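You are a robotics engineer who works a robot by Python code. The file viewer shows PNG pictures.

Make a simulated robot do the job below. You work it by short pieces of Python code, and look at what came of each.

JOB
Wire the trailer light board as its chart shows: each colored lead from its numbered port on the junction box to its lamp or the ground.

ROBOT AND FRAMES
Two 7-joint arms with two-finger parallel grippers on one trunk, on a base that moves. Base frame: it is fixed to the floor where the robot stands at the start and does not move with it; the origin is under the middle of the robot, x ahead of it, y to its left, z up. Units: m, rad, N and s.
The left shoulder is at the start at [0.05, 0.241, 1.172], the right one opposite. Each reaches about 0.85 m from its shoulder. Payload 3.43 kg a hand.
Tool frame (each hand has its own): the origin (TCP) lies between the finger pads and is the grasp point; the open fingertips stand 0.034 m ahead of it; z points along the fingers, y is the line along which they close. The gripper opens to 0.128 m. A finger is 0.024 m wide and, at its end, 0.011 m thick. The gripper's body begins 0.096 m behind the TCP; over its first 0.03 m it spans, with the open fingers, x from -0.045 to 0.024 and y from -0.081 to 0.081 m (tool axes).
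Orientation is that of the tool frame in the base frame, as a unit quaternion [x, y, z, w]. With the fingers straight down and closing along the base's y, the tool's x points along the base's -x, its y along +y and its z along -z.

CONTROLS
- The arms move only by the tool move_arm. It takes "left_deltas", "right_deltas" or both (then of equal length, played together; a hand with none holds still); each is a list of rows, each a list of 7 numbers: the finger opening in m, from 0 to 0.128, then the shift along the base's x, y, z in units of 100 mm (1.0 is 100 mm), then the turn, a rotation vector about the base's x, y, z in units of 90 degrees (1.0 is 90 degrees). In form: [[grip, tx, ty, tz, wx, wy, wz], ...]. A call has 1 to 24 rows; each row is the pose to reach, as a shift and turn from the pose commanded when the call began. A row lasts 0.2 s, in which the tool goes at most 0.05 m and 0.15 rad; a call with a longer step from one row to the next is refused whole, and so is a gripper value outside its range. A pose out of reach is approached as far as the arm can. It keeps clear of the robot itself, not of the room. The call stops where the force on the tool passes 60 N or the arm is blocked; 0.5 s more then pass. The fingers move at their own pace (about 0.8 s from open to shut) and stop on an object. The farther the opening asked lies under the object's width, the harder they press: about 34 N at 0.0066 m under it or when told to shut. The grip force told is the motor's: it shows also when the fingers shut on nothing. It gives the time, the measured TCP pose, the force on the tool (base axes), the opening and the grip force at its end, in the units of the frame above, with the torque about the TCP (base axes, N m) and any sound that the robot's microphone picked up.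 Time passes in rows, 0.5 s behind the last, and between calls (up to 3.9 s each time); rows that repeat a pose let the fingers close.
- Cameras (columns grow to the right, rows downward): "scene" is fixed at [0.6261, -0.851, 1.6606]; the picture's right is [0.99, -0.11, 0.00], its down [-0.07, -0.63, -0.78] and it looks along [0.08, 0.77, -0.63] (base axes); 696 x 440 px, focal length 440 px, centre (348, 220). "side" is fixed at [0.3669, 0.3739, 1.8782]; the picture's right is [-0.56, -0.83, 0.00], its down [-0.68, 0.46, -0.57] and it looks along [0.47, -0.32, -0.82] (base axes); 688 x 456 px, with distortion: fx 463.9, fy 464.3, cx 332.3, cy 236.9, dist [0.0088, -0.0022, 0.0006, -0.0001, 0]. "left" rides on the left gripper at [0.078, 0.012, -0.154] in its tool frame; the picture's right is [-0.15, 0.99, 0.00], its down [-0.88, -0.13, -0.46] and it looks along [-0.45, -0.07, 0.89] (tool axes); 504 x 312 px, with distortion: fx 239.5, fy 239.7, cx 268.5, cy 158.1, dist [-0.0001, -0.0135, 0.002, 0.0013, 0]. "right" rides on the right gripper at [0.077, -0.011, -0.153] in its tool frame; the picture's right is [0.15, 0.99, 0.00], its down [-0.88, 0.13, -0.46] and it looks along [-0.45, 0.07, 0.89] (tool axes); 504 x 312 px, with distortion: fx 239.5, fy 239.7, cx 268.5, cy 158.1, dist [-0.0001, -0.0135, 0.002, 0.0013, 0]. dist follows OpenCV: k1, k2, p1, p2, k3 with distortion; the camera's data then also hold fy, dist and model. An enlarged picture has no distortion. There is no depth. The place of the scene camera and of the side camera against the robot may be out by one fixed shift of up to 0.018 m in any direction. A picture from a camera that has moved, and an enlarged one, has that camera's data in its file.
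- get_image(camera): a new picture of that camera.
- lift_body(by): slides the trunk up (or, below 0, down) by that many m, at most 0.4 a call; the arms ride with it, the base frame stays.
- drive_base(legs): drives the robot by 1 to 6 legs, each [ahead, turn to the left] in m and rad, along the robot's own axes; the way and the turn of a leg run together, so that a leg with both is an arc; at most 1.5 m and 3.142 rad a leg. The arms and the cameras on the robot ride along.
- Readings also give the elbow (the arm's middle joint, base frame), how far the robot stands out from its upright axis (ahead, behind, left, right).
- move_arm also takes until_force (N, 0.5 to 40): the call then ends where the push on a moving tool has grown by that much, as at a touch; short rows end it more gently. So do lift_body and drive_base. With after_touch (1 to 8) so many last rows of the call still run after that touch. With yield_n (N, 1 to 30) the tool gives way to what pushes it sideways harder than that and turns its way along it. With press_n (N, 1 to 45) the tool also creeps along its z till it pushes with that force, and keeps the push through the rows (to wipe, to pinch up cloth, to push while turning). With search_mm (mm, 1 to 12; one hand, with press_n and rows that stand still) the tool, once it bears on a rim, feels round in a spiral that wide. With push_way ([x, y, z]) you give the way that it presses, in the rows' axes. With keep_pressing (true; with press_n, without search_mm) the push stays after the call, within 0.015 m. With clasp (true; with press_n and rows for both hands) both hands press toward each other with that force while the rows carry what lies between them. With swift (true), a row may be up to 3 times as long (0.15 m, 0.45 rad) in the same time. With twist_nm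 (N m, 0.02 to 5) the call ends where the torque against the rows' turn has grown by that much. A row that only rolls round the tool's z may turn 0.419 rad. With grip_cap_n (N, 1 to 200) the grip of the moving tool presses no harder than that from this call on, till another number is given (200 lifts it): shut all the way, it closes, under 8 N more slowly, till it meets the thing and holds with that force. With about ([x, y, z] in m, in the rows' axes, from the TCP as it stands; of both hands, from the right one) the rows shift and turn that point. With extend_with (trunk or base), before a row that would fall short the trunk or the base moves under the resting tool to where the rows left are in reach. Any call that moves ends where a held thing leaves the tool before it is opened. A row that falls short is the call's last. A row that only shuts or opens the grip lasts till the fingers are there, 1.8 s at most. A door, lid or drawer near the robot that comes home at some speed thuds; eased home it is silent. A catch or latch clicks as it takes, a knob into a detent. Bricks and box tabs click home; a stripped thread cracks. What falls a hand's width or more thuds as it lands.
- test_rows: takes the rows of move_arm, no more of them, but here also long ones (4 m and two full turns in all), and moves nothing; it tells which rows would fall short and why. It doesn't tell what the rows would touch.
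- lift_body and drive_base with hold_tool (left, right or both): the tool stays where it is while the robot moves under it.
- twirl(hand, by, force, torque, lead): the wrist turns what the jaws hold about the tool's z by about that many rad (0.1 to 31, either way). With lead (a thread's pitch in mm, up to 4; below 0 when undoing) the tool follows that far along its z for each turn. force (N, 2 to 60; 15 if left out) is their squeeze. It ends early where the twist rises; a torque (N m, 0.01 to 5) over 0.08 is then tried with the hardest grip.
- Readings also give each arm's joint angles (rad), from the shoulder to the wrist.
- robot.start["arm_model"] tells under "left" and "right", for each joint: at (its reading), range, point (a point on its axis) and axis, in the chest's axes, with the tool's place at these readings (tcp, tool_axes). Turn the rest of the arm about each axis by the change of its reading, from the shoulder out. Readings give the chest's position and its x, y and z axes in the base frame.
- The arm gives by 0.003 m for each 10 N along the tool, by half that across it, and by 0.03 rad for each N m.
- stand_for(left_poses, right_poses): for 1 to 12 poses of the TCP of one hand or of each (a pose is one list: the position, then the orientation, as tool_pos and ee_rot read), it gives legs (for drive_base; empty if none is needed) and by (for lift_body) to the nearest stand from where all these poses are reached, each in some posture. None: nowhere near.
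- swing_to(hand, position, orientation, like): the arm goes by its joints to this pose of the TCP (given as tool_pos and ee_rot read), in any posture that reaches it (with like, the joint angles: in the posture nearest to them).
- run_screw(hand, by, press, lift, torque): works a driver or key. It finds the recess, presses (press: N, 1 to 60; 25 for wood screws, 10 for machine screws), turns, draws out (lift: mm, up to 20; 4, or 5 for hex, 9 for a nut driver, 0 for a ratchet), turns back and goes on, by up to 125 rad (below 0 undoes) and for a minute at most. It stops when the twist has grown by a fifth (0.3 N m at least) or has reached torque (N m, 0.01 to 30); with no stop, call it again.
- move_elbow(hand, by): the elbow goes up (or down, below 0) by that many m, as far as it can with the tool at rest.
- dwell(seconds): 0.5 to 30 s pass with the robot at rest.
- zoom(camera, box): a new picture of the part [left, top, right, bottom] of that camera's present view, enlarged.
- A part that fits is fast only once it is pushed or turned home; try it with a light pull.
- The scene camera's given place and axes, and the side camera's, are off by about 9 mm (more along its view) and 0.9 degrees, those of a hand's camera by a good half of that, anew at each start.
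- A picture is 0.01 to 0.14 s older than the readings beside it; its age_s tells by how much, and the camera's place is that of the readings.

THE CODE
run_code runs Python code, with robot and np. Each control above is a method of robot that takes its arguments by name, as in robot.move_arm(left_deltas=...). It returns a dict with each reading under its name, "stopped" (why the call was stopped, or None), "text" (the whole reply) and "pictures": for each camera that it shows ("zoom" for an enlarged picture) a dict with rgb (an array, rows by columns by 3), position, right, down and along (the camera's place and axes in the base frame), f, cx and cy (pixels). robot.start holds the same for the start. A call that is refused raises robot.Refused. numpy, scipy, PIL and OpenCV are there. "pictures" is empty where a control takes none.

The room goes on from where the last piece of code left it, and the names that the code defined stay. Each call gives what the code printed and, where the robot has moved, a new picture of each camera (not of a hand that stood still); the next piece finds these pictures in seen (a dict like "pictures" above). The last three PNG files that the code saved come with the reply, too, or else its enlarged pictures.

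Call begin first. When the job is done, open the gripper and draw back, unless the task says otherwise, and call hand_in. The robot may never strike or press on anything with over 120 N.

Request:
begin()

```text
The code runs in /workdir/runs/start0.
time_s: 0.0
left_tool_pos: [0.3549, 0.1133, 1.315]
left_ee_rot: [0.0, 1.0, 0.001, 0.0]
left_contact_force: [0.1, -0.8, 1.0]
left_ft_torque: [0.01, -0.01, -0.01]
left_grip_width: 0.1281
left_grasp_force: 0.1
left_joint angles: [2.524, 0.398, -1.667, 1.339, -0.733, 2.011, -2.047]
left_elbow: [0.221, 0.3462, 1.4117]
right_tool_pos: [0.3575, -0.2583, 1.3489]
right_ee_rot: [0.0, 1.0, -0.001, -0.001]
right_contact_force: [-0.2, 0.4, 0.4]
right_ft_torque: [0.01, 0.0, 0.0]
right_grip_width: 0.1279
right_grasp_force: 0.1
right_joint angles: [2.936, 0.501, -2.372, 1.272, -0.559, 2.011, -2.632]
right_elbow: [0.123, -0.3748, 1.4422]
trunk travel left (down, up): [-0.343, 0.058]
robot x, y, heading: [0.0004, 0.0002, 0.004]
stands out: [0.404, 0.28, 0.408, 0.452]
chest position: [-0.0004, -0.0001, 1.1729]
chest axes: [[1.0, 0.0, 0.0], [0.0, 1.0, 0.0], [0.0, 0.0, 1.0]]
at 0 s; pictures: scene, right, left, side
```

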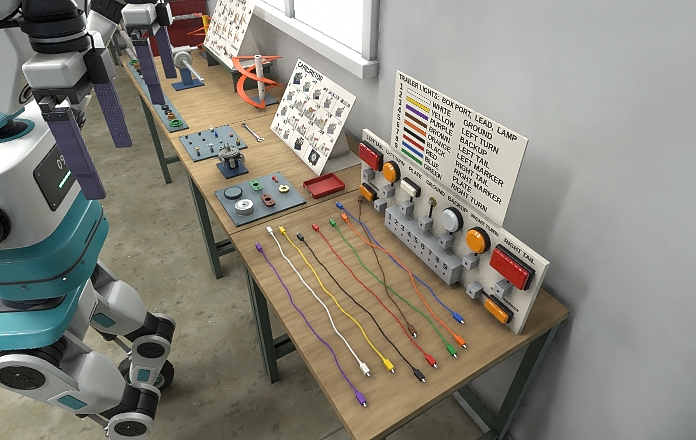

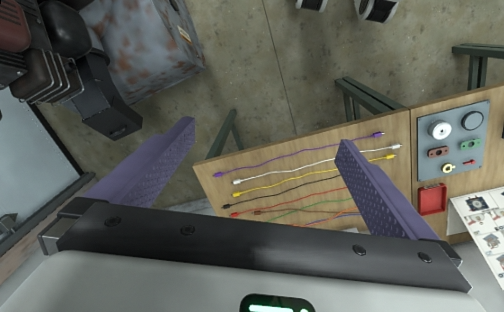

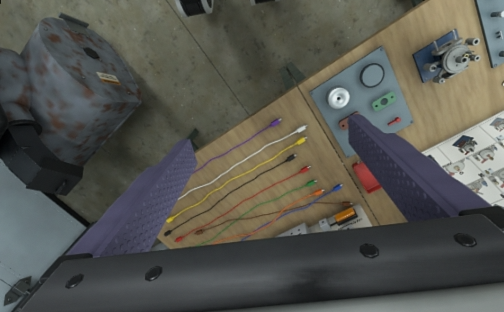

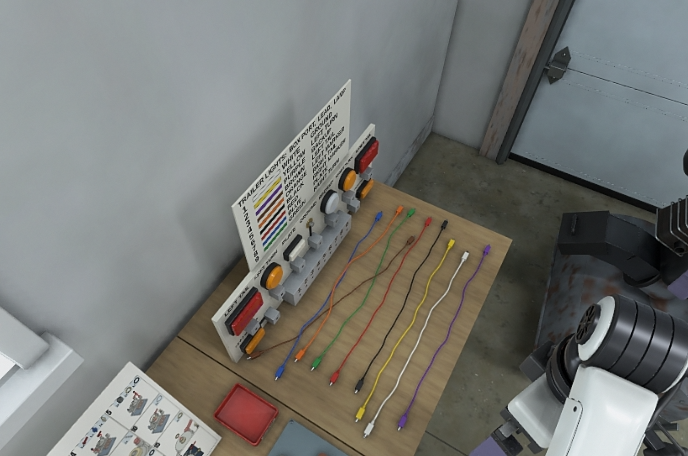

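```python
from PIL import Image
import cv2, time
def save(p,name,scale=1):
    im=Image.fromarray(p['rgb'] if isinstance(p,dict) else p)
    if scale!=1: im=im.resize((int(im.width*scale),int(im.height*scale)),Image.LANCZOS)
    im.save(name)
r=robot.zoom(camera='scene',box=[380,60,540,230]); save(r['pictures']['zoom'],'a.png')
r=robot.zoom(camera='scene',box=[345,120,555,340]); save(r['pictures']['zoom'],'b.png')
r=robot.zoom(camera='scene',box=[240,185,490,420]); save(r['pictures']['zoom'],'c.png')
print(r['text'])
print({k:v for k,v in r['pictures']['zoom'].items() if k!='rgb'})
print(robot.start.keys())
print(robot.start['arm_model'])
print({k:{a:b for a,b in v.items() if a!='rgb'} for k,v in robot.start['pictures'].items()})
```

```text
1.87 times; it has an f, cx and cy of its own
{'position': array([ 0.6261, -0.851 ,  1.6606]), 'right': array([ 0.9941, -0.1087,  0.    ]), 'down': array([-0.0686, -0.6278, -0.7753]), 'along': array([ 0.0842,  0.7707, -0.6316]), 'f': 824.8, 'cx': 316.2, 'cy': 65.5, 'age_s': 0.033}
dict_keys(['stopped', 'text', 'time_s', 'left_tool_pos', 'left_ee_rot', 'left_contact_force', 'left_ft_torque', 'left_grip_width', 'left_grasp_force', 'left_joint angles', 'left_elbow', 'right_tool_pos', 'right_ee_rot', 'right_contact_force', 'right_ft_torque', 'right_grip_width', 'right_grasp_force', 'right_joint angles', 'right_elbow', 'trunk travel left (down, up)', 'robot x, y, heading', 'stands out', 'chest position', 'chest axes', 'pictures', 'arm_model'])
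{'left': {'at': [2.52444, 0.39724, -1.66609, 1.33849, -0.73374, 2.00992, -2.04745], 'range': [[-1.15192, 2.96706], [-0.40143, 2.56563], [-2.56563, 2.56563], [0.03491, 2.51327], [-2.86234, 2.86234], [-2.00713, 2.00713], [-3.00197, 3.00197]], 'point': [[0.05, 0.1767, 0.0], [0.05, 0.2411, 0.0], [0.0996, 0.2771, 0.0699], [0.2214, 0.3427, 0.2383], [0.2703, 0.2773, 0.2926], [0.355, 0.1132, 0.3793], [0.355, 0.1132, 0.3243]], 'axis': [[0.0, -1.0, 0.0], [-0.8155, 0.0, 0.5787], [-0.5337, -0.3869, -0.752], [0.7905, 0.0877, -0.6061], [-0.4152, 0.8042, -0.4252], [0.8886, 0.4588, 0.0], [0.0, 0.0, 1.0]], 'slides': [False, False, False, False, False, False, False], 'tcp': [0.355, 0.1132, 0.1433], 'tool_axes': [[-1.0, 0.0001, 0.0], [0.0001, 1.0, 0.0], [0.0, 0.0, -1.0]]}, 'right': {'at': [2.93547, 0.50126, -2.37138, 1.27182, -0.5592, 2.00992, -2.63126], 'range': [[-1.15192, 2.96706], [-0.40143, 2.56563], [-2.56563, 2.56563], [0.03491, 2.51327], [-2.86234, 2.86234], [-2.00713, 2.00713], [-3.00197, 3.00197]], 'point': [[0.05, -0.1768, 0.0], [0.05, -0.2412, 0.0], [0.0667, -0.2858, 0.0798], [0.121, -0.3779, 0.2697], [0.1957, -0.3483, 0.3259], [0.3568, -0.2581, 0.4127], [0.3569, -0.2581, 0.3577]], 'axis': [[0.0, -1.0, 0.0], [0.9788, 0.0, -0.2046], [0.1794, -0.4805, 0.8584], [-0.6109, 0.6295, 0.4801], [0.7897, 0.442, 0.4254], [-0.4884, 0.8726, 0.0], [0.0003, 0.0001, -1.0]], 'slides': [False, False, False, False, False, False, False], 'tcp': [0.3569, -0.2581, 0.1767], 'tool_axes': [[-1.0, 0.0002, -0.0003], [0.0002, 1.0, 0.0001], [0.0003, 0.0001, -1.0]]}}
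{'scene': {'position': array([ 0.6261, -0.851 ,  1.6606]), 'right': array([ 0.9941, -0.1087,  0.    ]), 'down': array([-0.0686, -0.6278, -0.7753]), 'along': array([ 0.0842,  0.7707, -0.6316]), 'f': 440.5, 'cx': 348.0, 'cy': 220.0, 'age_s': 0.033}, 'right': {'position': array([ 0.2792, -0.2683,  1.5012]), 'right': array([-0.146 ,  0.9893, -0.0022]), 'down': array([0.8802, 0.1309, 0.4561]), 'along': array([ 0.4515,  0.0646, -0.8899]), 'f': 239.5, 'cx': 268.5, 'cy': 158.1, 'fy': 239.7, 'dist': array([-0.0001, -0.0135,  0.002 ,  0.0013,  0.    ]), 'model': 'radial', 'age_s': 0.029}, 'left': {'position': array([0.2783, 0.1243, 1.4703]), 'right': array([1.447e-01, 9.895e-01, 4.000e-04]), 'down': array([ 0.8806, -0.129 ,  0.456 ]), 'along': array([ 0.4511, -0.0657, -0.89  ]), 'f': 239.5, 'cx': 268.5, 'cy': 158.1, 'fy': 239.7, 'dist': array([-0.0001, -0.0135,  0.002 ,  0.0013,  0.    ]), 'model': 'radial', 'age_s': 0.019}, 'side': {'position': array([0.3669, 0.3739, 1.8782]), 'right': array([-0.5649, -0.8252,  0.    ]), 'down': array([-0.6766,  0.4632, -0.5724]), 'along': array([ 0.4723, -0.3233, -0.82  ]), 'f': 463.9, 'cx': 332.3, 'cy': 236.9, 'fy': 464.3, 'dist': array([ 0.0088, -0.0022,  0.0006, -0.0001,  0.    ]), 'model': 'radial', 'age_s': 0.048}}
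at 0 s; pictures: a.png, b.png, c.png
```

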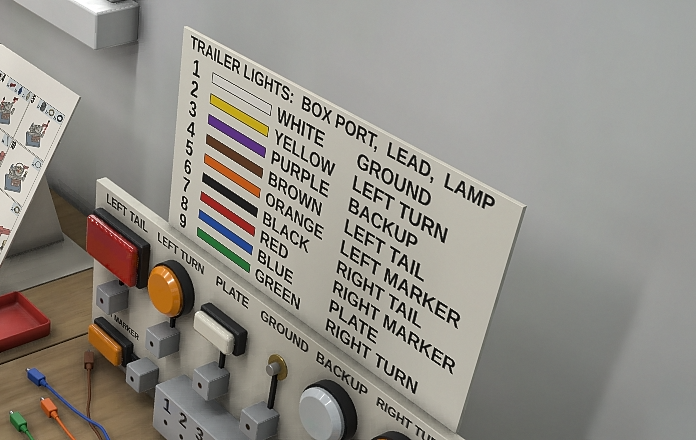

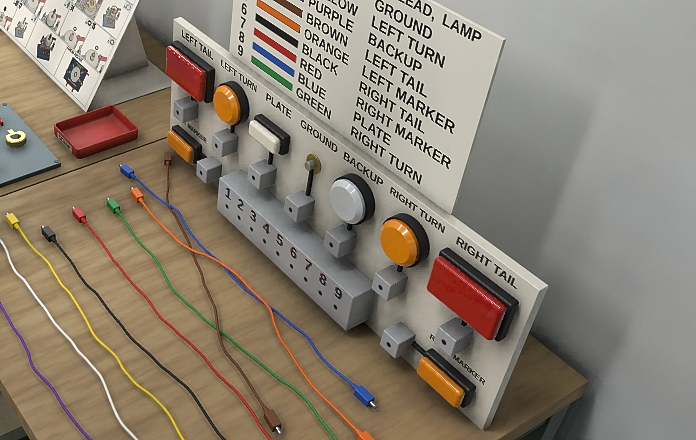

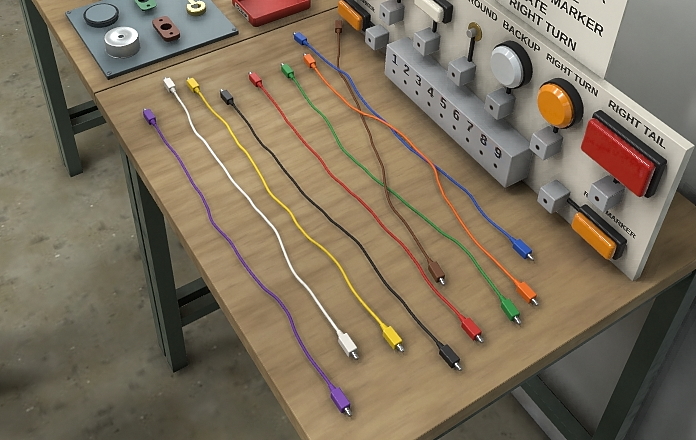

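```python
Z={}
def zoom(cam,box,name=None):
    r=robot.zoom(camera=cam,box=[int(b) for b in box]); p=r['pictures']['zoom']
    if name: save(p,name+'.png'); Z[name]=p
    return p
zoom('scene',[375,185,485,305],'a');zoom('side',[205,110,405,380],'b');zoom('scene',[345,345,445,415],'c')
for k in Z: print(k,Z[k]['rgb'].shape,Z[k]['f'],Z[k]['cx'],Z[k]['cy'])
```

```text
a (440, 696, 3) 1615.2 47.3 128.3
b (452, 688, 3) 778.6 389.6 212.6
c (440, 696, 3) 2768.9 52.6 -785.7
at 0 s; pictures: a.png, b.png, c.png
```

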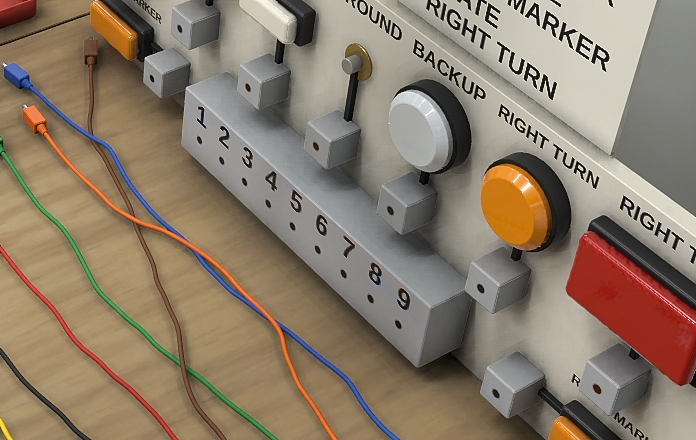

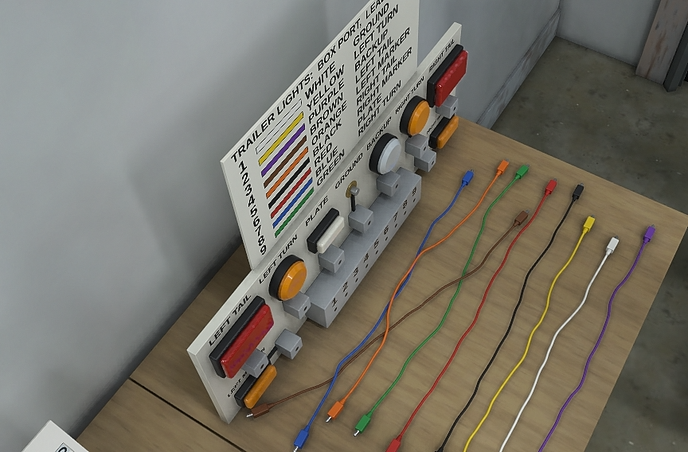

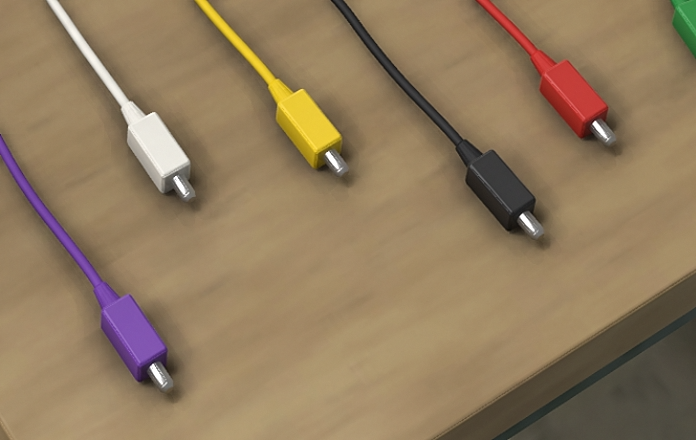

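```python
from scipy.spatial.transform import Rotation as Rot
np.set_printoptions(precision=4,suppress=True,linewidth=150)
def ray(p,uv):
    u,v=uv
    fy=p.get('fy',p['f'])
    if 'dist' in p and p['dist'] is not None:
        K=np.array([[p['f'],0,p['cx']],[0,fy,p['cy']],[0,0,1]])
        x,y=cv2.undistortPoints(np.array([[[u,v]]],float),K,np.array(p['dist'],float))[0,0]
    else: x,y=(u-p['cx'])/p['f'],(v-p['cy'])/fy
    d=x*np.array(p['right'])+y*np.array(p['down'])+np.array(p['along'])
    return np.array(p['position']),d/np.linalg.norm(d)
def proj(p,X):
    X=np.atleast_2d(X)-p['position']
    c=np.stack([X@p['right'],X@p['down'],X@p['along']],1)
    fy=p.get('fy',p['f'])
    K=np.array([[p['f'],0,p['cx']],[0,fy,p['cy']],[0,0,1]])
    d=np.array(p['dist'],float) if 'dist' in p else np.zeros(5)
    return cv2.projectPoints(c,np.zeros(3),np.zeros(3),K,d)[0][:,0].squeeze()
def tri(obs):
    A=np.zeros((3,3));b=np.zeros(3);rs=[]
    for p,uv in obs:
        o,d=ray(p,uv);M=np.eye(3)-np.outer(d,d);A+=M;b+=M@o;rs.append((o,M))
    X=np.linalg.solve(A,b)
    return X,[round(float(np.linalg.norm(M@(X-o))),4) for o,M in rs]
def onplane(p,uv,n,c):
    o,d=ray(p,uv);n=np.array(n,float);return o+d*(c-n@o)/(n@d)
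S=robot.start['pictures']
sc,sd=S['scene'],S['side']
for n,a,b in [('purR',(361,398),(486,250)),('purL',(259,247),(403,421)),('whR',(365,369),(465,257)),('whL',(270,231),(369,429)),('bluR',(458,317),(378,216)),('bluL',(340,206),(279,372)),('brL',(360,201),(255,355)),('brR',(412,330),(410,240)),('tabcorner',(355,438),(512,240))]:
    print(n,*tri([(sc,a),(sd,b)]))
print('port1',*tri([(Z['a'],(199,141)),(Z['b'],(335,308))]))
print('box corner low 1',*tri([(Z['a'],(182,146)),(Z['b'],(327,328))]))
print('board tl',*tri([(sc,(363,129)),(sd,(211,319))]))
print('board tr',*tri([(sc,(549,261)),(sd,(374,123))]))
print('board bl',*tri([(sc,(518,335)),(sd,(373,182))]))
```

```text
purR [ 0.7078 -0.3806  0.7972] [0.0033, 0.0033]
purL [0.4812 0.1003 0.8058] [0.0075, 0.0075]
whR [ 0.7244 -0.3156  0.7981] [0.0025, 0.0025]
whL [0.5103 0.1717 0.8029] [0.0077, 0.0077]
bluR [ 0.969  -0.202   0.8023] [0.0032, 0.0032]
bluL [0.7297 0.2706 0.8049] [0.0074, 0.0074]
brL [0.7984 0.2967 0.8007] [0.0082, 0.0082]
brR [ 0.8508 -0.2258  0.8002] [0.0041, 0.0041]
tabcorner [ 0.6872 -0.4621  0.8019] [0.0053, 0.0053]
port1 [0.8616 0.1295 0.8365] [0.0067, 0.0067]
box corner low 1 [0.8522 0.1519 0.8129] [0.0057, 0.0057]
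board tl [0.8124 0.349  1.0355] [0.0109, 0.0109]
board tr [ 1.0981 -0.2615  1.0339] [0.001, 0.001]
board bl [ 1.0874 -0.2705  0.8026] [0.0014, 0.0014]
at 0 s; pictures: none, as the robot has not moved
```

```python
save(S['right'],'a.png',2);save(S['left'],'b.png',2);save(S['side'],'c.png',1.6)
```

```text
at 0 s; pictures: a.png, b.png, c.png
```

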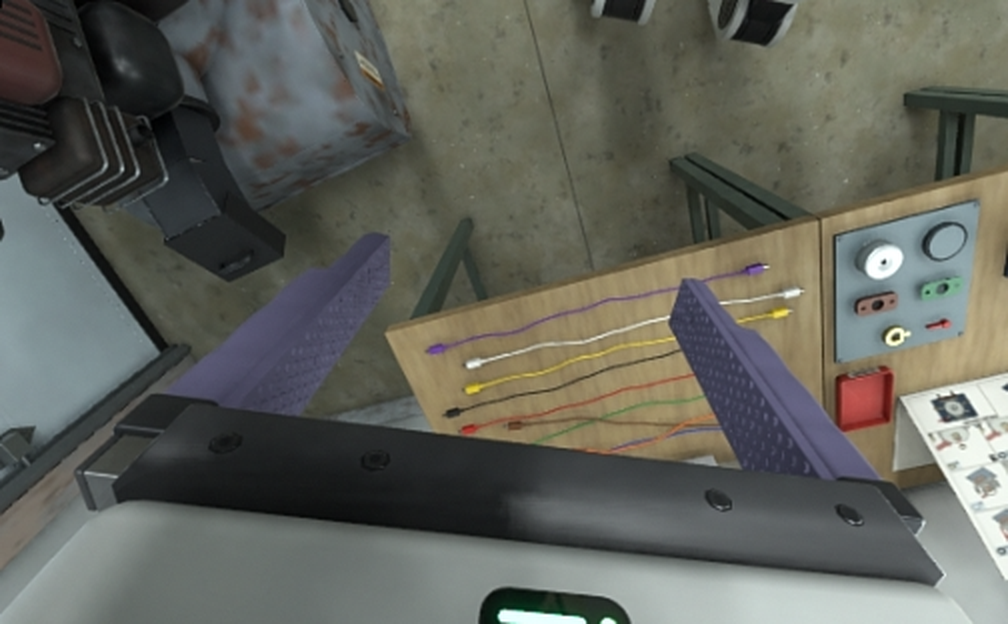

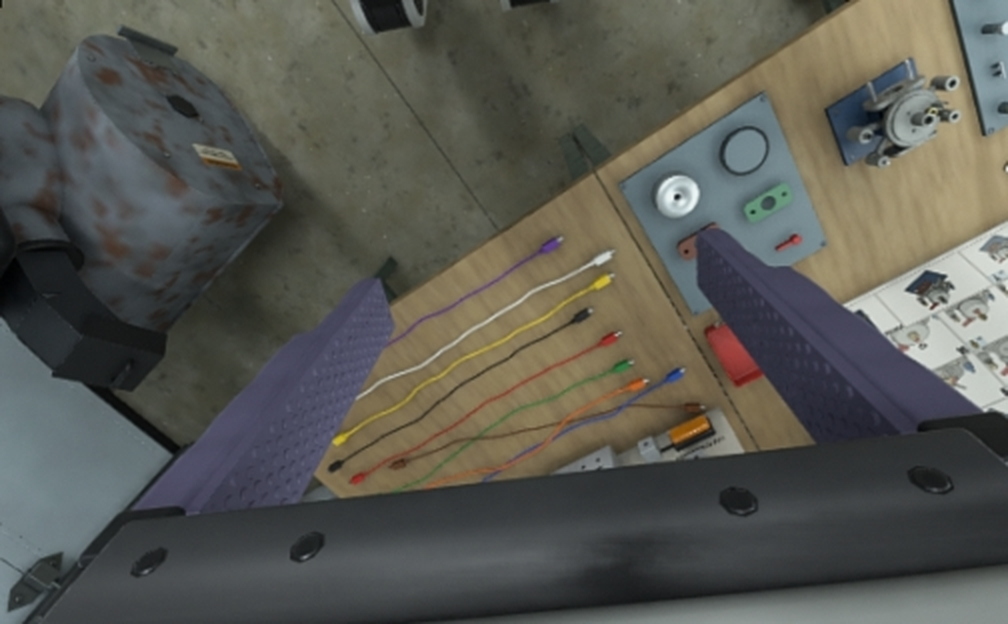

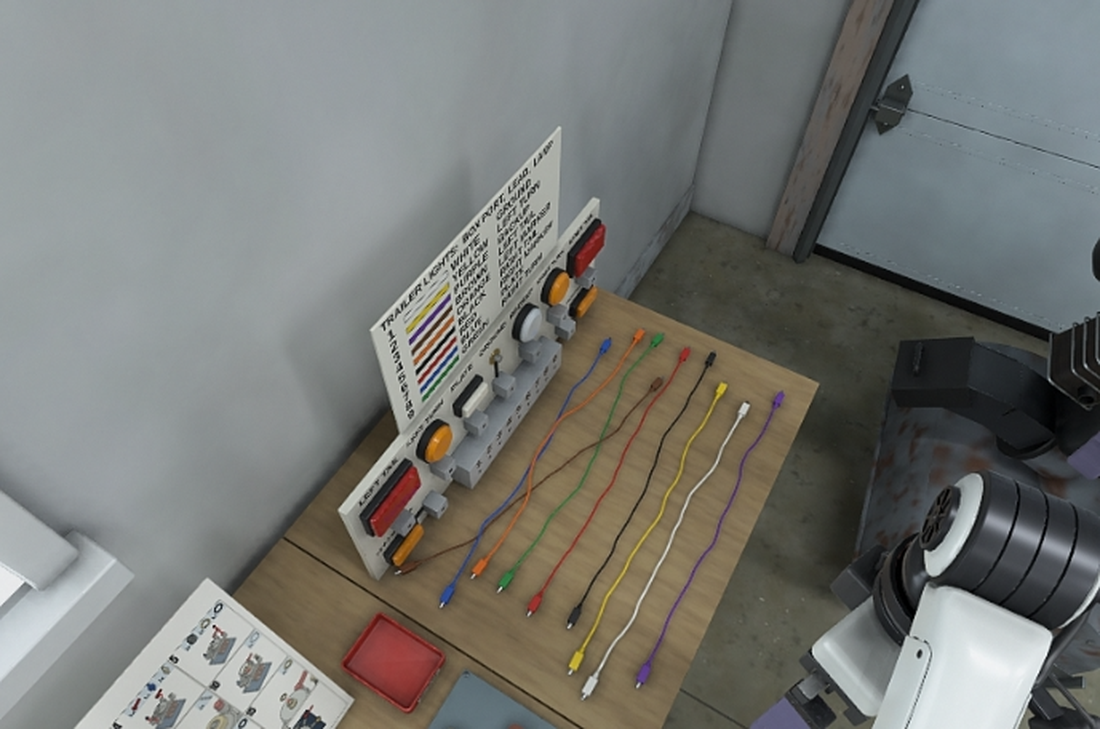

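```python
rr,ll=S['right'],S['left']
print(tri([(rr,(409/2,140/2)),(ll,(281/2,205/2))]))
print(onplane(rr,(409/2,140/2),[0,0,1],0),onplane(ll,(281/2,205/2),[0,0,1],0),onplane(ll,(122/2,28/2),[0,0,1],0),onplane(ll,(175/2,48/2),[0,0,1],0))
print(tri([(rr,(228/2,285/2)),(ll,(128/2,392/2))]))
print(tri([(rr,(286/2,237/2)),(ll,(165/2,335/2))]))
print(tri([(rr,(228/2,285/2)),(sd,(900/1.6,340/1.6))]))
print('legs',onplane(rr,(468/2,220/2),[0,0,1],0),onplane(rr,(675/2,160/2),[0,0,1],0))
print('wheels',onplane(rr,(625/2,20/2),[0,0,1],0.07),onplane(rr,(750/2,40/2),[0,0,1],0.07))
print('table corner',tri([(rr,(387/2,330/2)),(sd,(818/1.6,383/1.6))]))
print('purL',tri([(rr,(755/2,269/2)),(ll,(551/2,246/2))]))
print('yelR',tri([(rr,(474/2,389/2)),(ll,(342/2,439/2))]))
print(robot.start['text'])
```

```text
(array([ 0.4763, -0.5583,  0.27  ]), [0.0039, 0.0039])
[ 0.5147 -0.6218  0.    ] [ 0.5257 -0.712   0.    ] [ 0.0002 -0.9612  0.    ] [ 0.0708 -0.8382  0.    ]
(array([ 0.7341, -0.8077,  0.657 ]), [0.0059, 0.0059])
(array([ 0.6408, -0.7134,  0.6036]), [0.0059, 0.0059])
(array([ 0.7246, -0.8043,  0.6535]), [0.0051, 0.0051])
legs [ 0.7314 -0.4281  0.    ] [0.4554 0.175  0.    ]
wheels [ 0.13   -0.0668  0.07  ] [0.1252 0.2645 0.07  ]
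table corner (array([ 0.6951, -0.4608,  0.8032]), [0.0003, 0.0003])
purL (array([0.5069, 0.1116, 0.7931]), [0.0022, 0.0022])
yelR (array([ 0.8021, -0.3068,  0.803 ]), [0.007, 0.007])
time_s: 0.0
left_tool_pos: [0.3549, 0.1133, 1.315]
left_ee_rot: [0.0, 1.0, 0.001, 0.0]
left_contact_force: [0.1, -0.8, 1.0]
left_ft_torque: [0.01, -0.01, -0.01]
left_grip_width: 0.1281
left_grasp_force: 0.1
left_joint angles: [2.524, 0.398, -1.667, 1.339, -0.733, 2.011, -2.047]
left_elbow: [0.221, 0.3462, 1.4117]
right_tool_pos: [0.3575, -0.2583, 1.3489]
right_ee_rot: [0.0, 1.0, -0.001, -0.001]
right_contact_force: [-0.2, 0.4, 0.4]
right_ft_torque: [0.01, 0.0, 0.0]
right_grip_width: 0.1279
right_grasp_force: 0.1
right_joint angles: [2.936, 0.501, -2.372, 1.272, -0.559, 2.011, -2.632]
right_elbow: [0.123, -0.3748, 1.4422]
trunk travel left (down, up): [-0.343, 0.058]
robot x, y, heading: [0.0004, 0.0002, 0.004]
stands out: [0.404, 0.28, 0.408, 0.452]
chest position: [-0.0004, -0.0001, 1.1729]
chest axes: [[1.0, 0.0, 0.0], [0.0, 1.0, 0.0], [0.0, 0.0, 1.0]]
at 0 s; pictures: none, as the robot has not moved
```

```python
zoom('side',[540,130,688,330],'a');zoom('right',[0,0,200,170],'b')
print(tri([(rr,(25/2,185/2)),(sd,(1055/1.6,335/1.6))]))
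print(tri([(rr,(90/2,207/2)),(sd,(1050/1.6,378/1.6))]))
```

```text
(array([ 0.5593, -1.1039,  0.6641]), [0.0282, 0.0282])
(array([ 0.4835, -0.763 ,  0.8973]), [0.0446, 0.0446])
at 0 s; pictures: a.png, b.png
```

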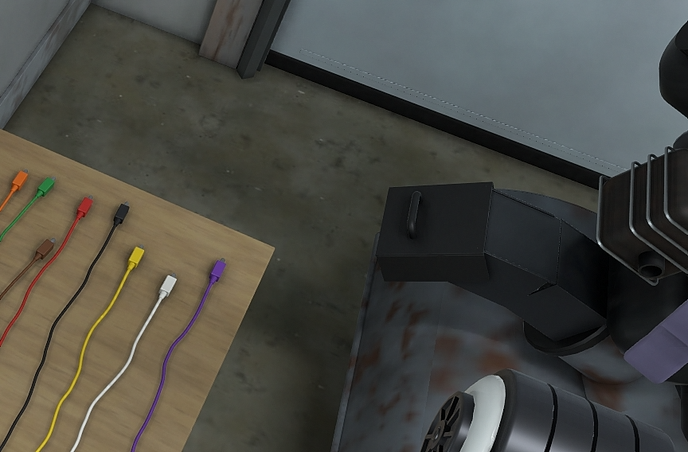

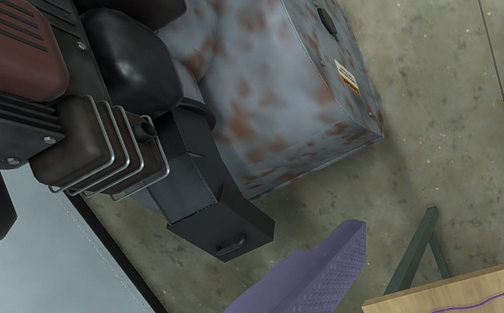

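```python
print(tri([(Z['b'],(148,129)),(Z['a'],(650,272))]))
print(tri([(Z['b'],(230,244)),(Z['a'],(414,213))]))
print(tri([(Z['b'],(273,222)),(Z['a'],(383,281))]))
th=np.radians(25.1)
U=np.array([np.cos(th),np.sin(th),0]);V=np.array([-np.sin(th),np.cos(th),0]);W=np.array([0,0,1.])
for X in [tri([(Z['b'],(148,129)),(Z['a'],(650,272))])[0],tri([(Z['b'],(273,222)),(Z['a'],(383,281))])[0],np.array([0.4763,-0.5583,0.27])]:
    print(X@U,X@V,X[2])
for z in [0.27,0.4,0.5,0.6]:
    X=onplane(ll,(85/2,40/2),[0,0,1],z);print(z,X,X@U,X@V)
    X=onplane(ll,(178/2,52/2),[0,0,1],z);print(z,X,X@U,X@V)
```

```text
(array([ 0.4094, -0.7416,  0.8728]), [0.0047, 0.0047])
(array([ 0.6636, -0.7717,  0.6777]), [0.0033, 0.0033])
(array([ 0.6322, -0.719 ,  0.5914]), [0.0064, 0.0064])
0.05619238929198747 -0.845251200573208 0.8728073275299948
0.26751909216447867 -0.9192810164251047 0.5914230608719381
0.19449188125025446 -0.7076252455415486 0.27
0.27 [ 0.0574 -0.8583  0.27  ] -0.31211825750321054 -0.8015654895741317
0.27 [ 0.1175 -0.6584  0.27  ] -0.17287835353154551 -0.646051602977584
0.4 [ 0.0813 -0.7519  0.4   ] -0.24530780551038867 -0.7153458037019725
0.4 [ 0.1349 -0.5736  0.4   ] -0.12114845433078934 -0.5766750440383177
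0.5 [ 0.0997 -0.67    0.5   ] -0.1939151501312948 -0.6490229684156962
0.5 [ 0.1483 -0.5084  0.5   ] -0.08135622417636146 -0.523308460238882
0.6 [ 0.1181 -0.5881  0.6   ] -0.14252249475220105 -0.5827001331294199
0.6 [ 0.1617 -0.4432  0.6   ] -0.04156399402193357 -0.4699418764394463
at 0 s; pictures: none, as the robot has not moved
```

```python
tgt=0.10*U-0.28*V
h0=0.004
ang=np.arctan2(tgt[1],tgt[0]);dist=np.linalg.norm(tgt)
print(tgt,ang,dist)
r=robot.drive_base(legs=[[0,float(ang-h0)],[float(dist),0],[0,float(th-ang)]])
print(r['text'])
```

```text
[ 0.2093 -0.2111  0.    ] -0.7896947441236164 0.2973213749463701
time_s: 6.4
left_tool_pos: [0.5582, -0.3409, 1.3148]
left_ee_rot: [0.324, 0.946, 0.0, 0.0]
left_contact_force: [-0.9, -0.3, -0.5]
left_ft_torque: [0.02, 0.02, 0.02]
left_grip_width: 0.1281
left_grasp_force: 0.1
left_joint angles: [2.524, 0.4, -1.663, 1.34, -0.735, 2.011, -2.047]
left_elbow: [0.5924, -0.0763, 1.4129]
right_tool_pos: [0.3317, -0.6356, 1.3488]
right_ee_rot: [0.332, 0.943, 0.001, 0.006]
right_contact_force: [0.1, -0.1, 0.0]
right_ft_torque: [0.01, 0.01, 0.03]
right_grip_width: 0.1279
right_grasp_force: 0.0
right_joint angles: [2.943, 0.51, -2.37, 1.283, -0.562, 2.002, -2.613]
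right_elbow: [0.0729, -0.5867, 1.4398]
trunk travel left (down, up): [-0.343, 0.058]
robot x, y, heading: [0.2063, -0.2149, -0.657]
stands out: [0.401, 0.28, 0.408, 0.454]
chest position: [0.2078, -0.2126, 1.1728]
chest axes: [[0.7903, -0.6127, 0.0], [0.6127, 0.7903, 0.0], [0.0, 0.0, 1.0]]
stops so far: 1
stopped in leg 3: the robot was blocked (no touch is felt); the commanded pose is now the measured one
at 6 s; pictures: scene, right, left, side
```

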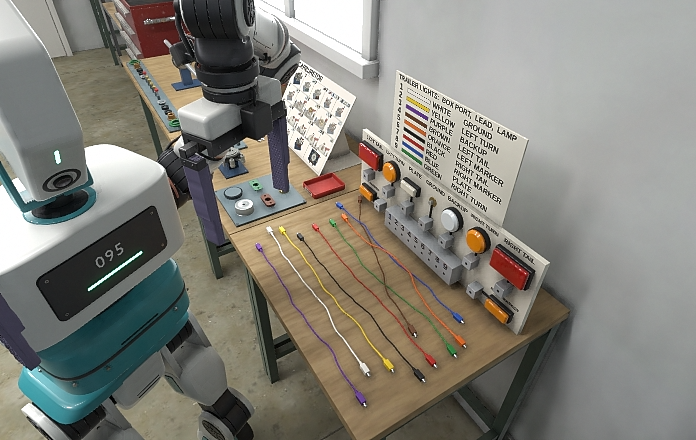

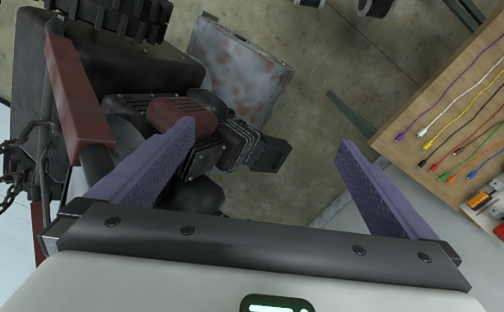

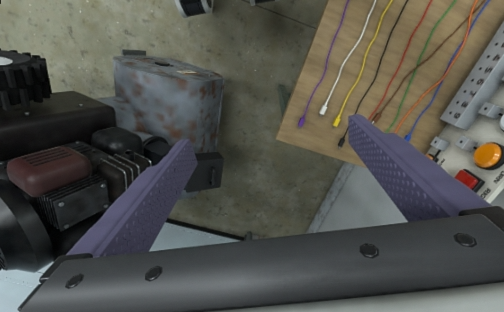

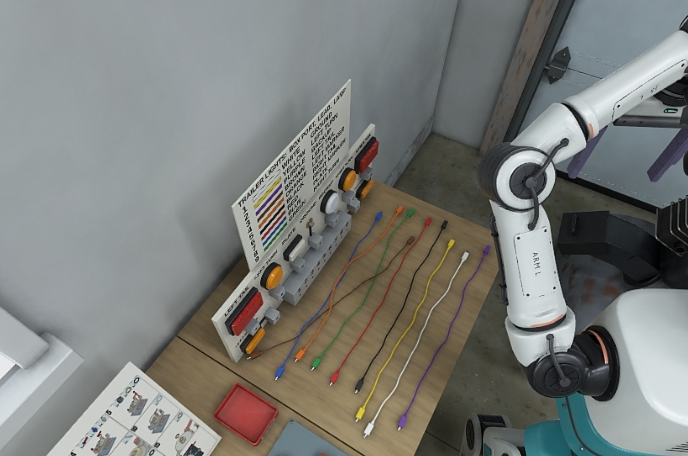

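```python
zoom('side',[420,330,688,456],'a');zoom('scene',[0,250,330,440],'b');zoom('right',[130,0,480,160],'c')
print(onplane(seen['side'],(485,435),[0,0,1],0.1))
```

```text
[ 0.3654 -0.2903  0.1   ]
at 6 s; pictures: a.png, b.png, c.png
```

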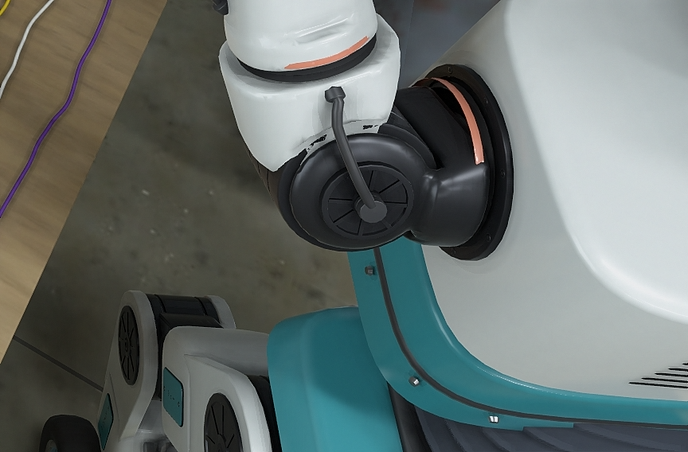

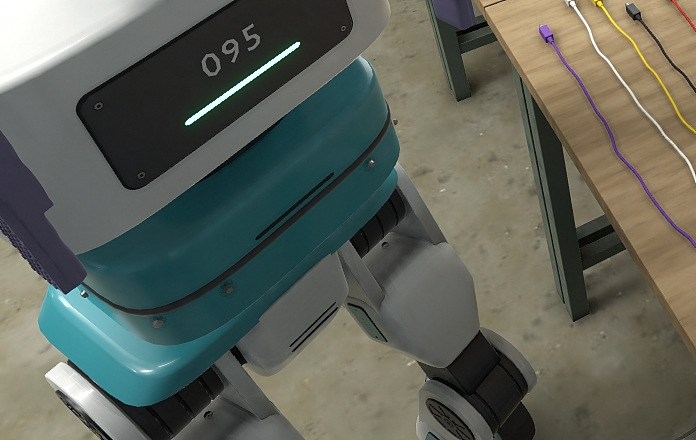

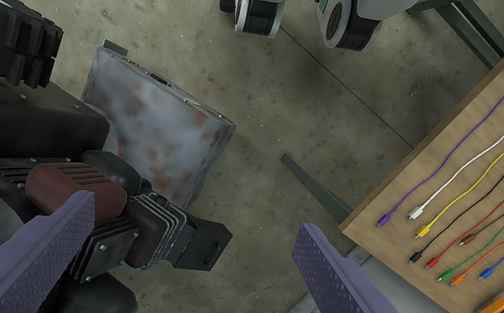

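```python
LAST={'r':r}
def rd(): return LAST['r']
def pose(h,r=None):
    r=r or rd(); return np.array(r[h+'_tool_pos'],float),Rot.from_quat(r[h+'_ee_rot'])
CMD={h:pose(h) for h in ['left','right']}
GRIP={'left':0.128,'right':0.128}
def upd(r):
    LAST['r']=r
    if r['stopped']: print('STOPPED:',r['stopped'])
    return r
def sync():
    for h in CMD: CMD[h]=pose(h)
def mkrows(h,wps,step=0.04,astep=0.13,p0=None,R0=None):
    # wps: list of (pos,Rot,grip) ; gives absolute rows
    p,R=CMD[h] if p0 is None else (p0,R0)
    out=[]
    for (q,Q,g) in wps:
        q=np.array(q,float); rv=(Q*R.inv()).as_rotvec()
        n=max(1,int(np.ceil(max(np.linalg.norm(q-p)/step,np.linalg.norm(rv)/astep)-1e-9)))
        for i in range(1,n+1):
            out.append((p+(q-p)*i/n,Rot.from_rotvec(rv*i/n)*R,g))
        p,R=q,Q
    return out
def rel(h,rows):
    p,R=CMD[h]
    return [[float(g)]+[float(x) for x in (q-p)*10]+[float(x) for x in (Q*R.inv()).as_rotvec()/(np.pi/2)] for q,Q,g in rows]
def play(h,rows,**kw):
    r=None
    for i in range(0,len(rows),20):
        ch=rows[i:i+20]
        r=upd(robot.move_arm(**{h+'_deltas':rel(h,ch)},**kw))
        GRIP[h]=ch[-1][2]
        if r['stopped'] or kw.get('press_n') or kw.get('yield_n'):
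            CMD[h]=pose(h); return r
        CMD[h]=(ch[-1][0],ch[-1][1])
    return r
def go(h,p=None,R=None,g=None,step=0.04,astep=0.13,**kw):
    p=CMD[h][0] if p is None else p; R=CMD[h][1] if R is None else R; g=GRIP[h] if g is None else g
    return play(h,mkrows(h,[(p,R,g)],step,astep),**kw)
def test(h,wps):
    return robot.test_rows(**{h+'_deltas':rel(h,[(np.array(a),b,GRIP[h]) for a,b in wps])})['text']
def Rzx(z,x):
    z=np.array(z,float);z/=np.linalg.norm(z);x=np.array(x,float);x=x-z*(x@z);x/=np.linalg.norm(x)
    return Rot.from_matrix(np.stack([x,np.cross(z,x),z],1))
p,R=CMD['left']
ax=np.array([-0.75,0.66,0]) 
for a in [0.6,0.9,1.2]:
    Q=Rot.from_rotvec(ax*a)*R
    print(a,Q.as_matrix()[:,2],test('left',[(p,Q)]))
d=np.array([-0.7,-0.7,0]);ax=np.cross([0,0,-1],d);ax/=np.linalg.norm(ax)
for a in [0.6,0.9,1.2]:
    Q=Rot.from_rotvec(ax*a)*R
    print(a,Q.as_matrix()[:,2],test('left',[(p+np.array([0,-0.05,0.05]),Q)]))
```

```text
0.6 [-0.3727 -0.4235 -0.8257] every row is in reach
0.9 [-0.5171 -0.5877 -0.6223] every row is in reach
1.2 [-0.6155 -0.6994 -0.3634] every row is in reach
0.6 [-0.3993 -0.3993 -0.8253] every row is in reach
0.9 [-0.5539 -0.5539 -0.6216] every row is in reach
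1.2 [-0.6591 -0.6591 -0.3624] every row is in reach
at 6 s; pictures: scene, side
```

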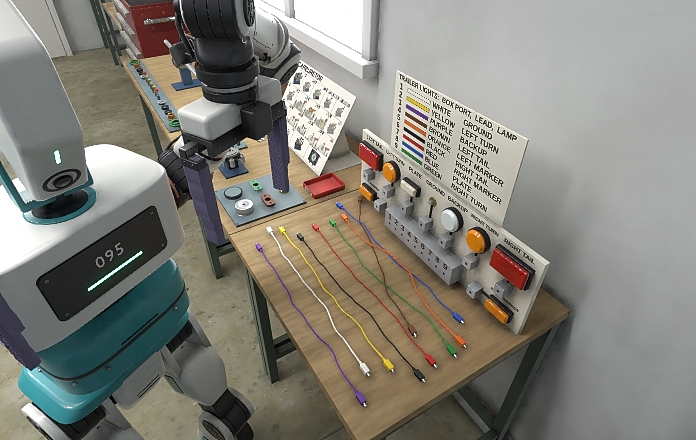

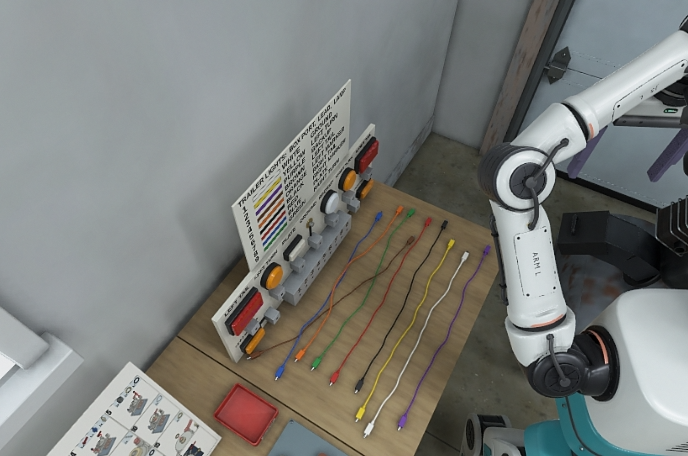

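```python
Q=Rot.from_rotvec(ax*1.1)*R
r=go('left',p+np.array([-0.02,-0.03,0.05]),Q)
print(r['text'])
save(robot.get_image(camera='left')['pictures']['left'],'a.png',2)
```

```text
time_s: 8.6
left_tool_pos: [0.5388, -0.37, 1.3656]
left_ee_rot: [0.274, 0.808, -0.469, -0.23]
left_contact_force: [0.0, 0.5, -0.7]
left_ft_torque: [0.01, -0.02, 0.03]
left_grip_width: 0.1281
left_grasp_force: 0.1
left_joint angles: [2.206, 0.888, -1.429, 1.613, -0.358, 1.293, -2.105]
left_elbow: [0.6669, 0.0235, 1.2989]
right_tool_pos: [0.3318, -0.6356, 1.3488]
right_ee_rot: [0.332, 0.943, 0.001, 0.006]
right_contact_force: [0.0, 0.1, 0.3]
right_ft_torque: [0.0, 0.01, 0.02]
right_grip_width: 0.1279
right_grasp_force: 0.1
right_joint angles: [2.943, 0.51, -2.37, 1.283, -0.562, 2.002, -2.613]
right_elbow: [0.0729, -0.5867, 1.4398]
left joints allow a turn about the tool's z of: [1.396, -5.585]
trunk travel left (down, up): [-0.343, 0.058]
robot x, y, heading: [0.2063, -0.2149, -0.657]
stands out: [0.433, 0.28, 0.535, 0.454]
chest position: [0.2079, -0.2125, 1.1726]
chest axes: [[0.7903, -0.6127, 0.0], [0.6127, 0.7903, -0.0001], [0.0, 0.0001, 1.0]]
stops so far: 1
at 9 s; pictures: scene, left, side, a.png
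```

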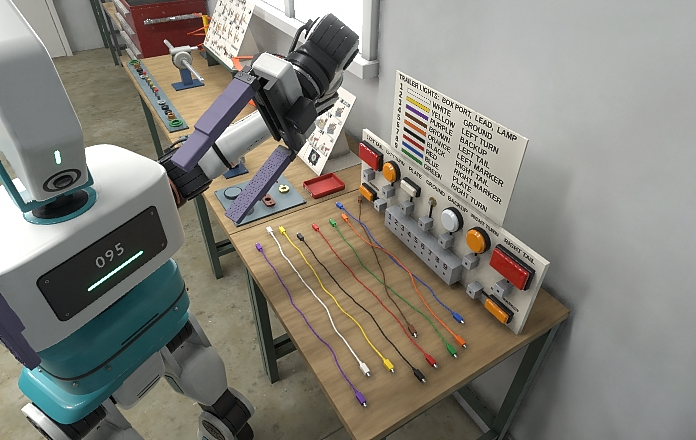

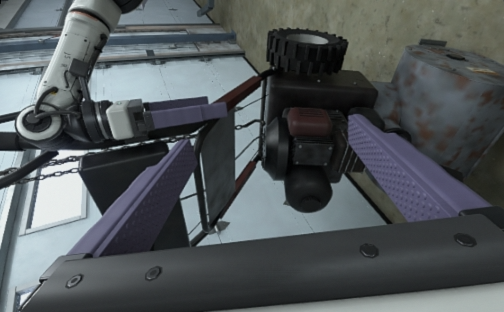

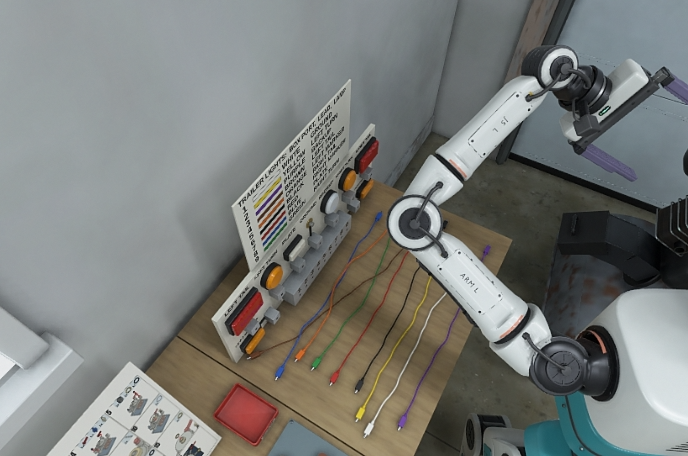

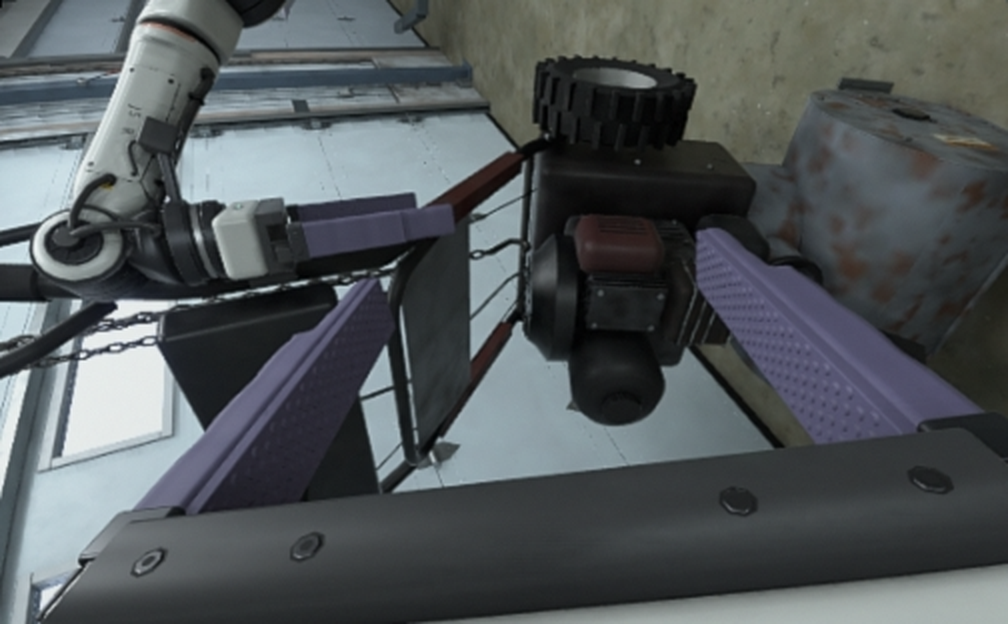

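```python
pl=robot.get_image(camera='left')['pictures']['left'];pr=robot.get_image(camera='right')['pictures']['right']
save(pr,'a.png',2)
zoom('left',[0,60,280,230],'b')
print(tri([(pr,(58,40)),(pl,(515/2,160/2))]))
print(tri([(pr,(97,150)),(pl,(440/2,215/2))]))
print(proj(pl,[[0.3318,-0.6356,1.3488],[0.3318,-0.6356,1.585]])*2)
```

```text
(array([ 0.0948, -0.905 ,  1.0605]), [0.0027, 0.0027])
(array([ 0.2586, -0.8014,  1.2679]), [0.0117, 0.0117])
[[398.0169 211.7586]
 [ 98.3243 254.3224]]
at 9 s; pictures: a.png, b.png
```

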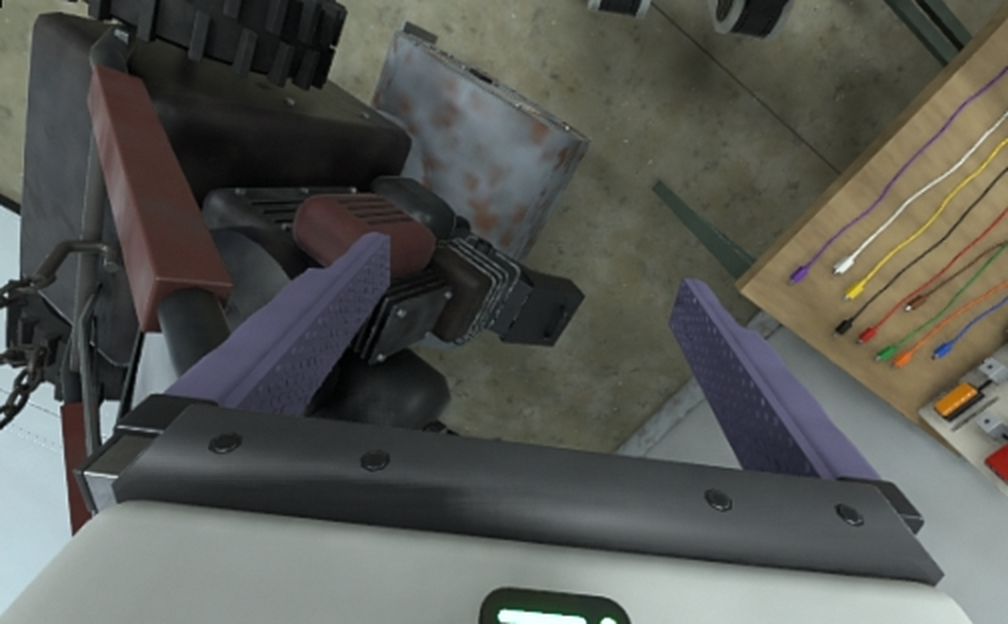

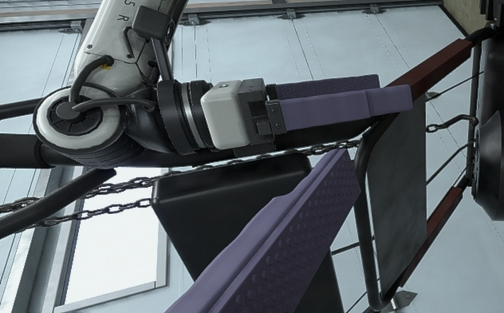

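```python
def pl_from(p,a,b):
    o,d1=ray(p,a);_,d2=ray(p,b);n=np.cross(d1,d2);n/=np.linalg.norm(n);return n,n@o
n,c=pl_from(pr,(118/2,80/2),(203/2,365/2))
for uv in [(470,47),(420,90),(385,117),(340,135),(250,150),(170,155),(20,150)]:
    X=onplane(Z['b'],uv,n,c);print(uv,X,'u,v',round(X@U,3),round(X@V,3))
print(pr['position'])
```

```text
(470, 47) [ 0.0936 -0.9166  1.0446] u,v -0.304 -0.87
(420, 90) [ 0.2206 -0.8447  1.2099] u,v -0.159 -0.859
(385, 117) [ 0.2812 -0.8061  1.2934] u,v -0.087 -0.849
(340, 135) [ 0.3212 -0.7586  1.3717] u,v -0.031 -0.823
(250, 150) [ 0.3565 -0.6838  1.4757] u,v 0.033 -0.77
(170, 155) [ 0.3707 -0.6361  1.5361] u,v 0.066 -0.733
(20, 150) [ 0.379  -0.5735  1.6082] u,v 0.1 -0.68
[ 0.2629 -0.5971  1.5015]
at 9 s; pictures: none, as the robot has not moved
```

```python
r=upd(robot.drive_base(legs=[[0,-0.12],[-0.2,0]]));sync()
print(r['text'])
save(robot.get_image(camera='left')['pictures']['left'],'a.png',2)
```

```text
time_s: 11.0
left_tool_pos: [0.3742, -0.2664, 1.3656]
left_ee_rot: [0.323, 0.79, -0.454, -0.258]
left_contact_force: [-0.6, -0.5, 0.5]
left_ft_torque: [0.01, 0.0, 0.03]
left_grip_width: 0.1281
left_grasp_force: 0.0
left_joint angles: [2.206, 0.887, -1.429, 1.613, -0.36, 1.295, -2.101]
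left_elbow: [0.5526, 0.1095, 1.2994]
right_tool_pos: [0.1372, -0.505, 1.3493]
right_ee_rot: [0.388, 0.922, 0.001, 0.005]
right_contact_force: [0.9, 0.8, 0.1]
right_ft_torque: [0.03, 0.0, -0.01]
right_grip_width: 0.1279
right_grasp_force: 0.1
right_joint angles: [2.941, 0.51, -2.37, 1.281, -0.562, 2.004, -2.613]
right_elbow: [-0.1186, -0.4236, 1.4378]
trunk travel left (down, up): [-0.343, 0.058]
robot x, y, heading: [0.0642, -0.0717, -0.781]
stands out: [0.433, 0.28, 0.535, 0.454]
chest position: [0.0656, -0.0704, 1.1724]
chest axes: [[0.7103, -0.7039, 0.0007], [0.7039, 0.7103, 0.0], [-0.0005, 0.0004, 1.0]]
stops so far: 1
at 11 s; pictures: scene, right, left, side, a.png
```

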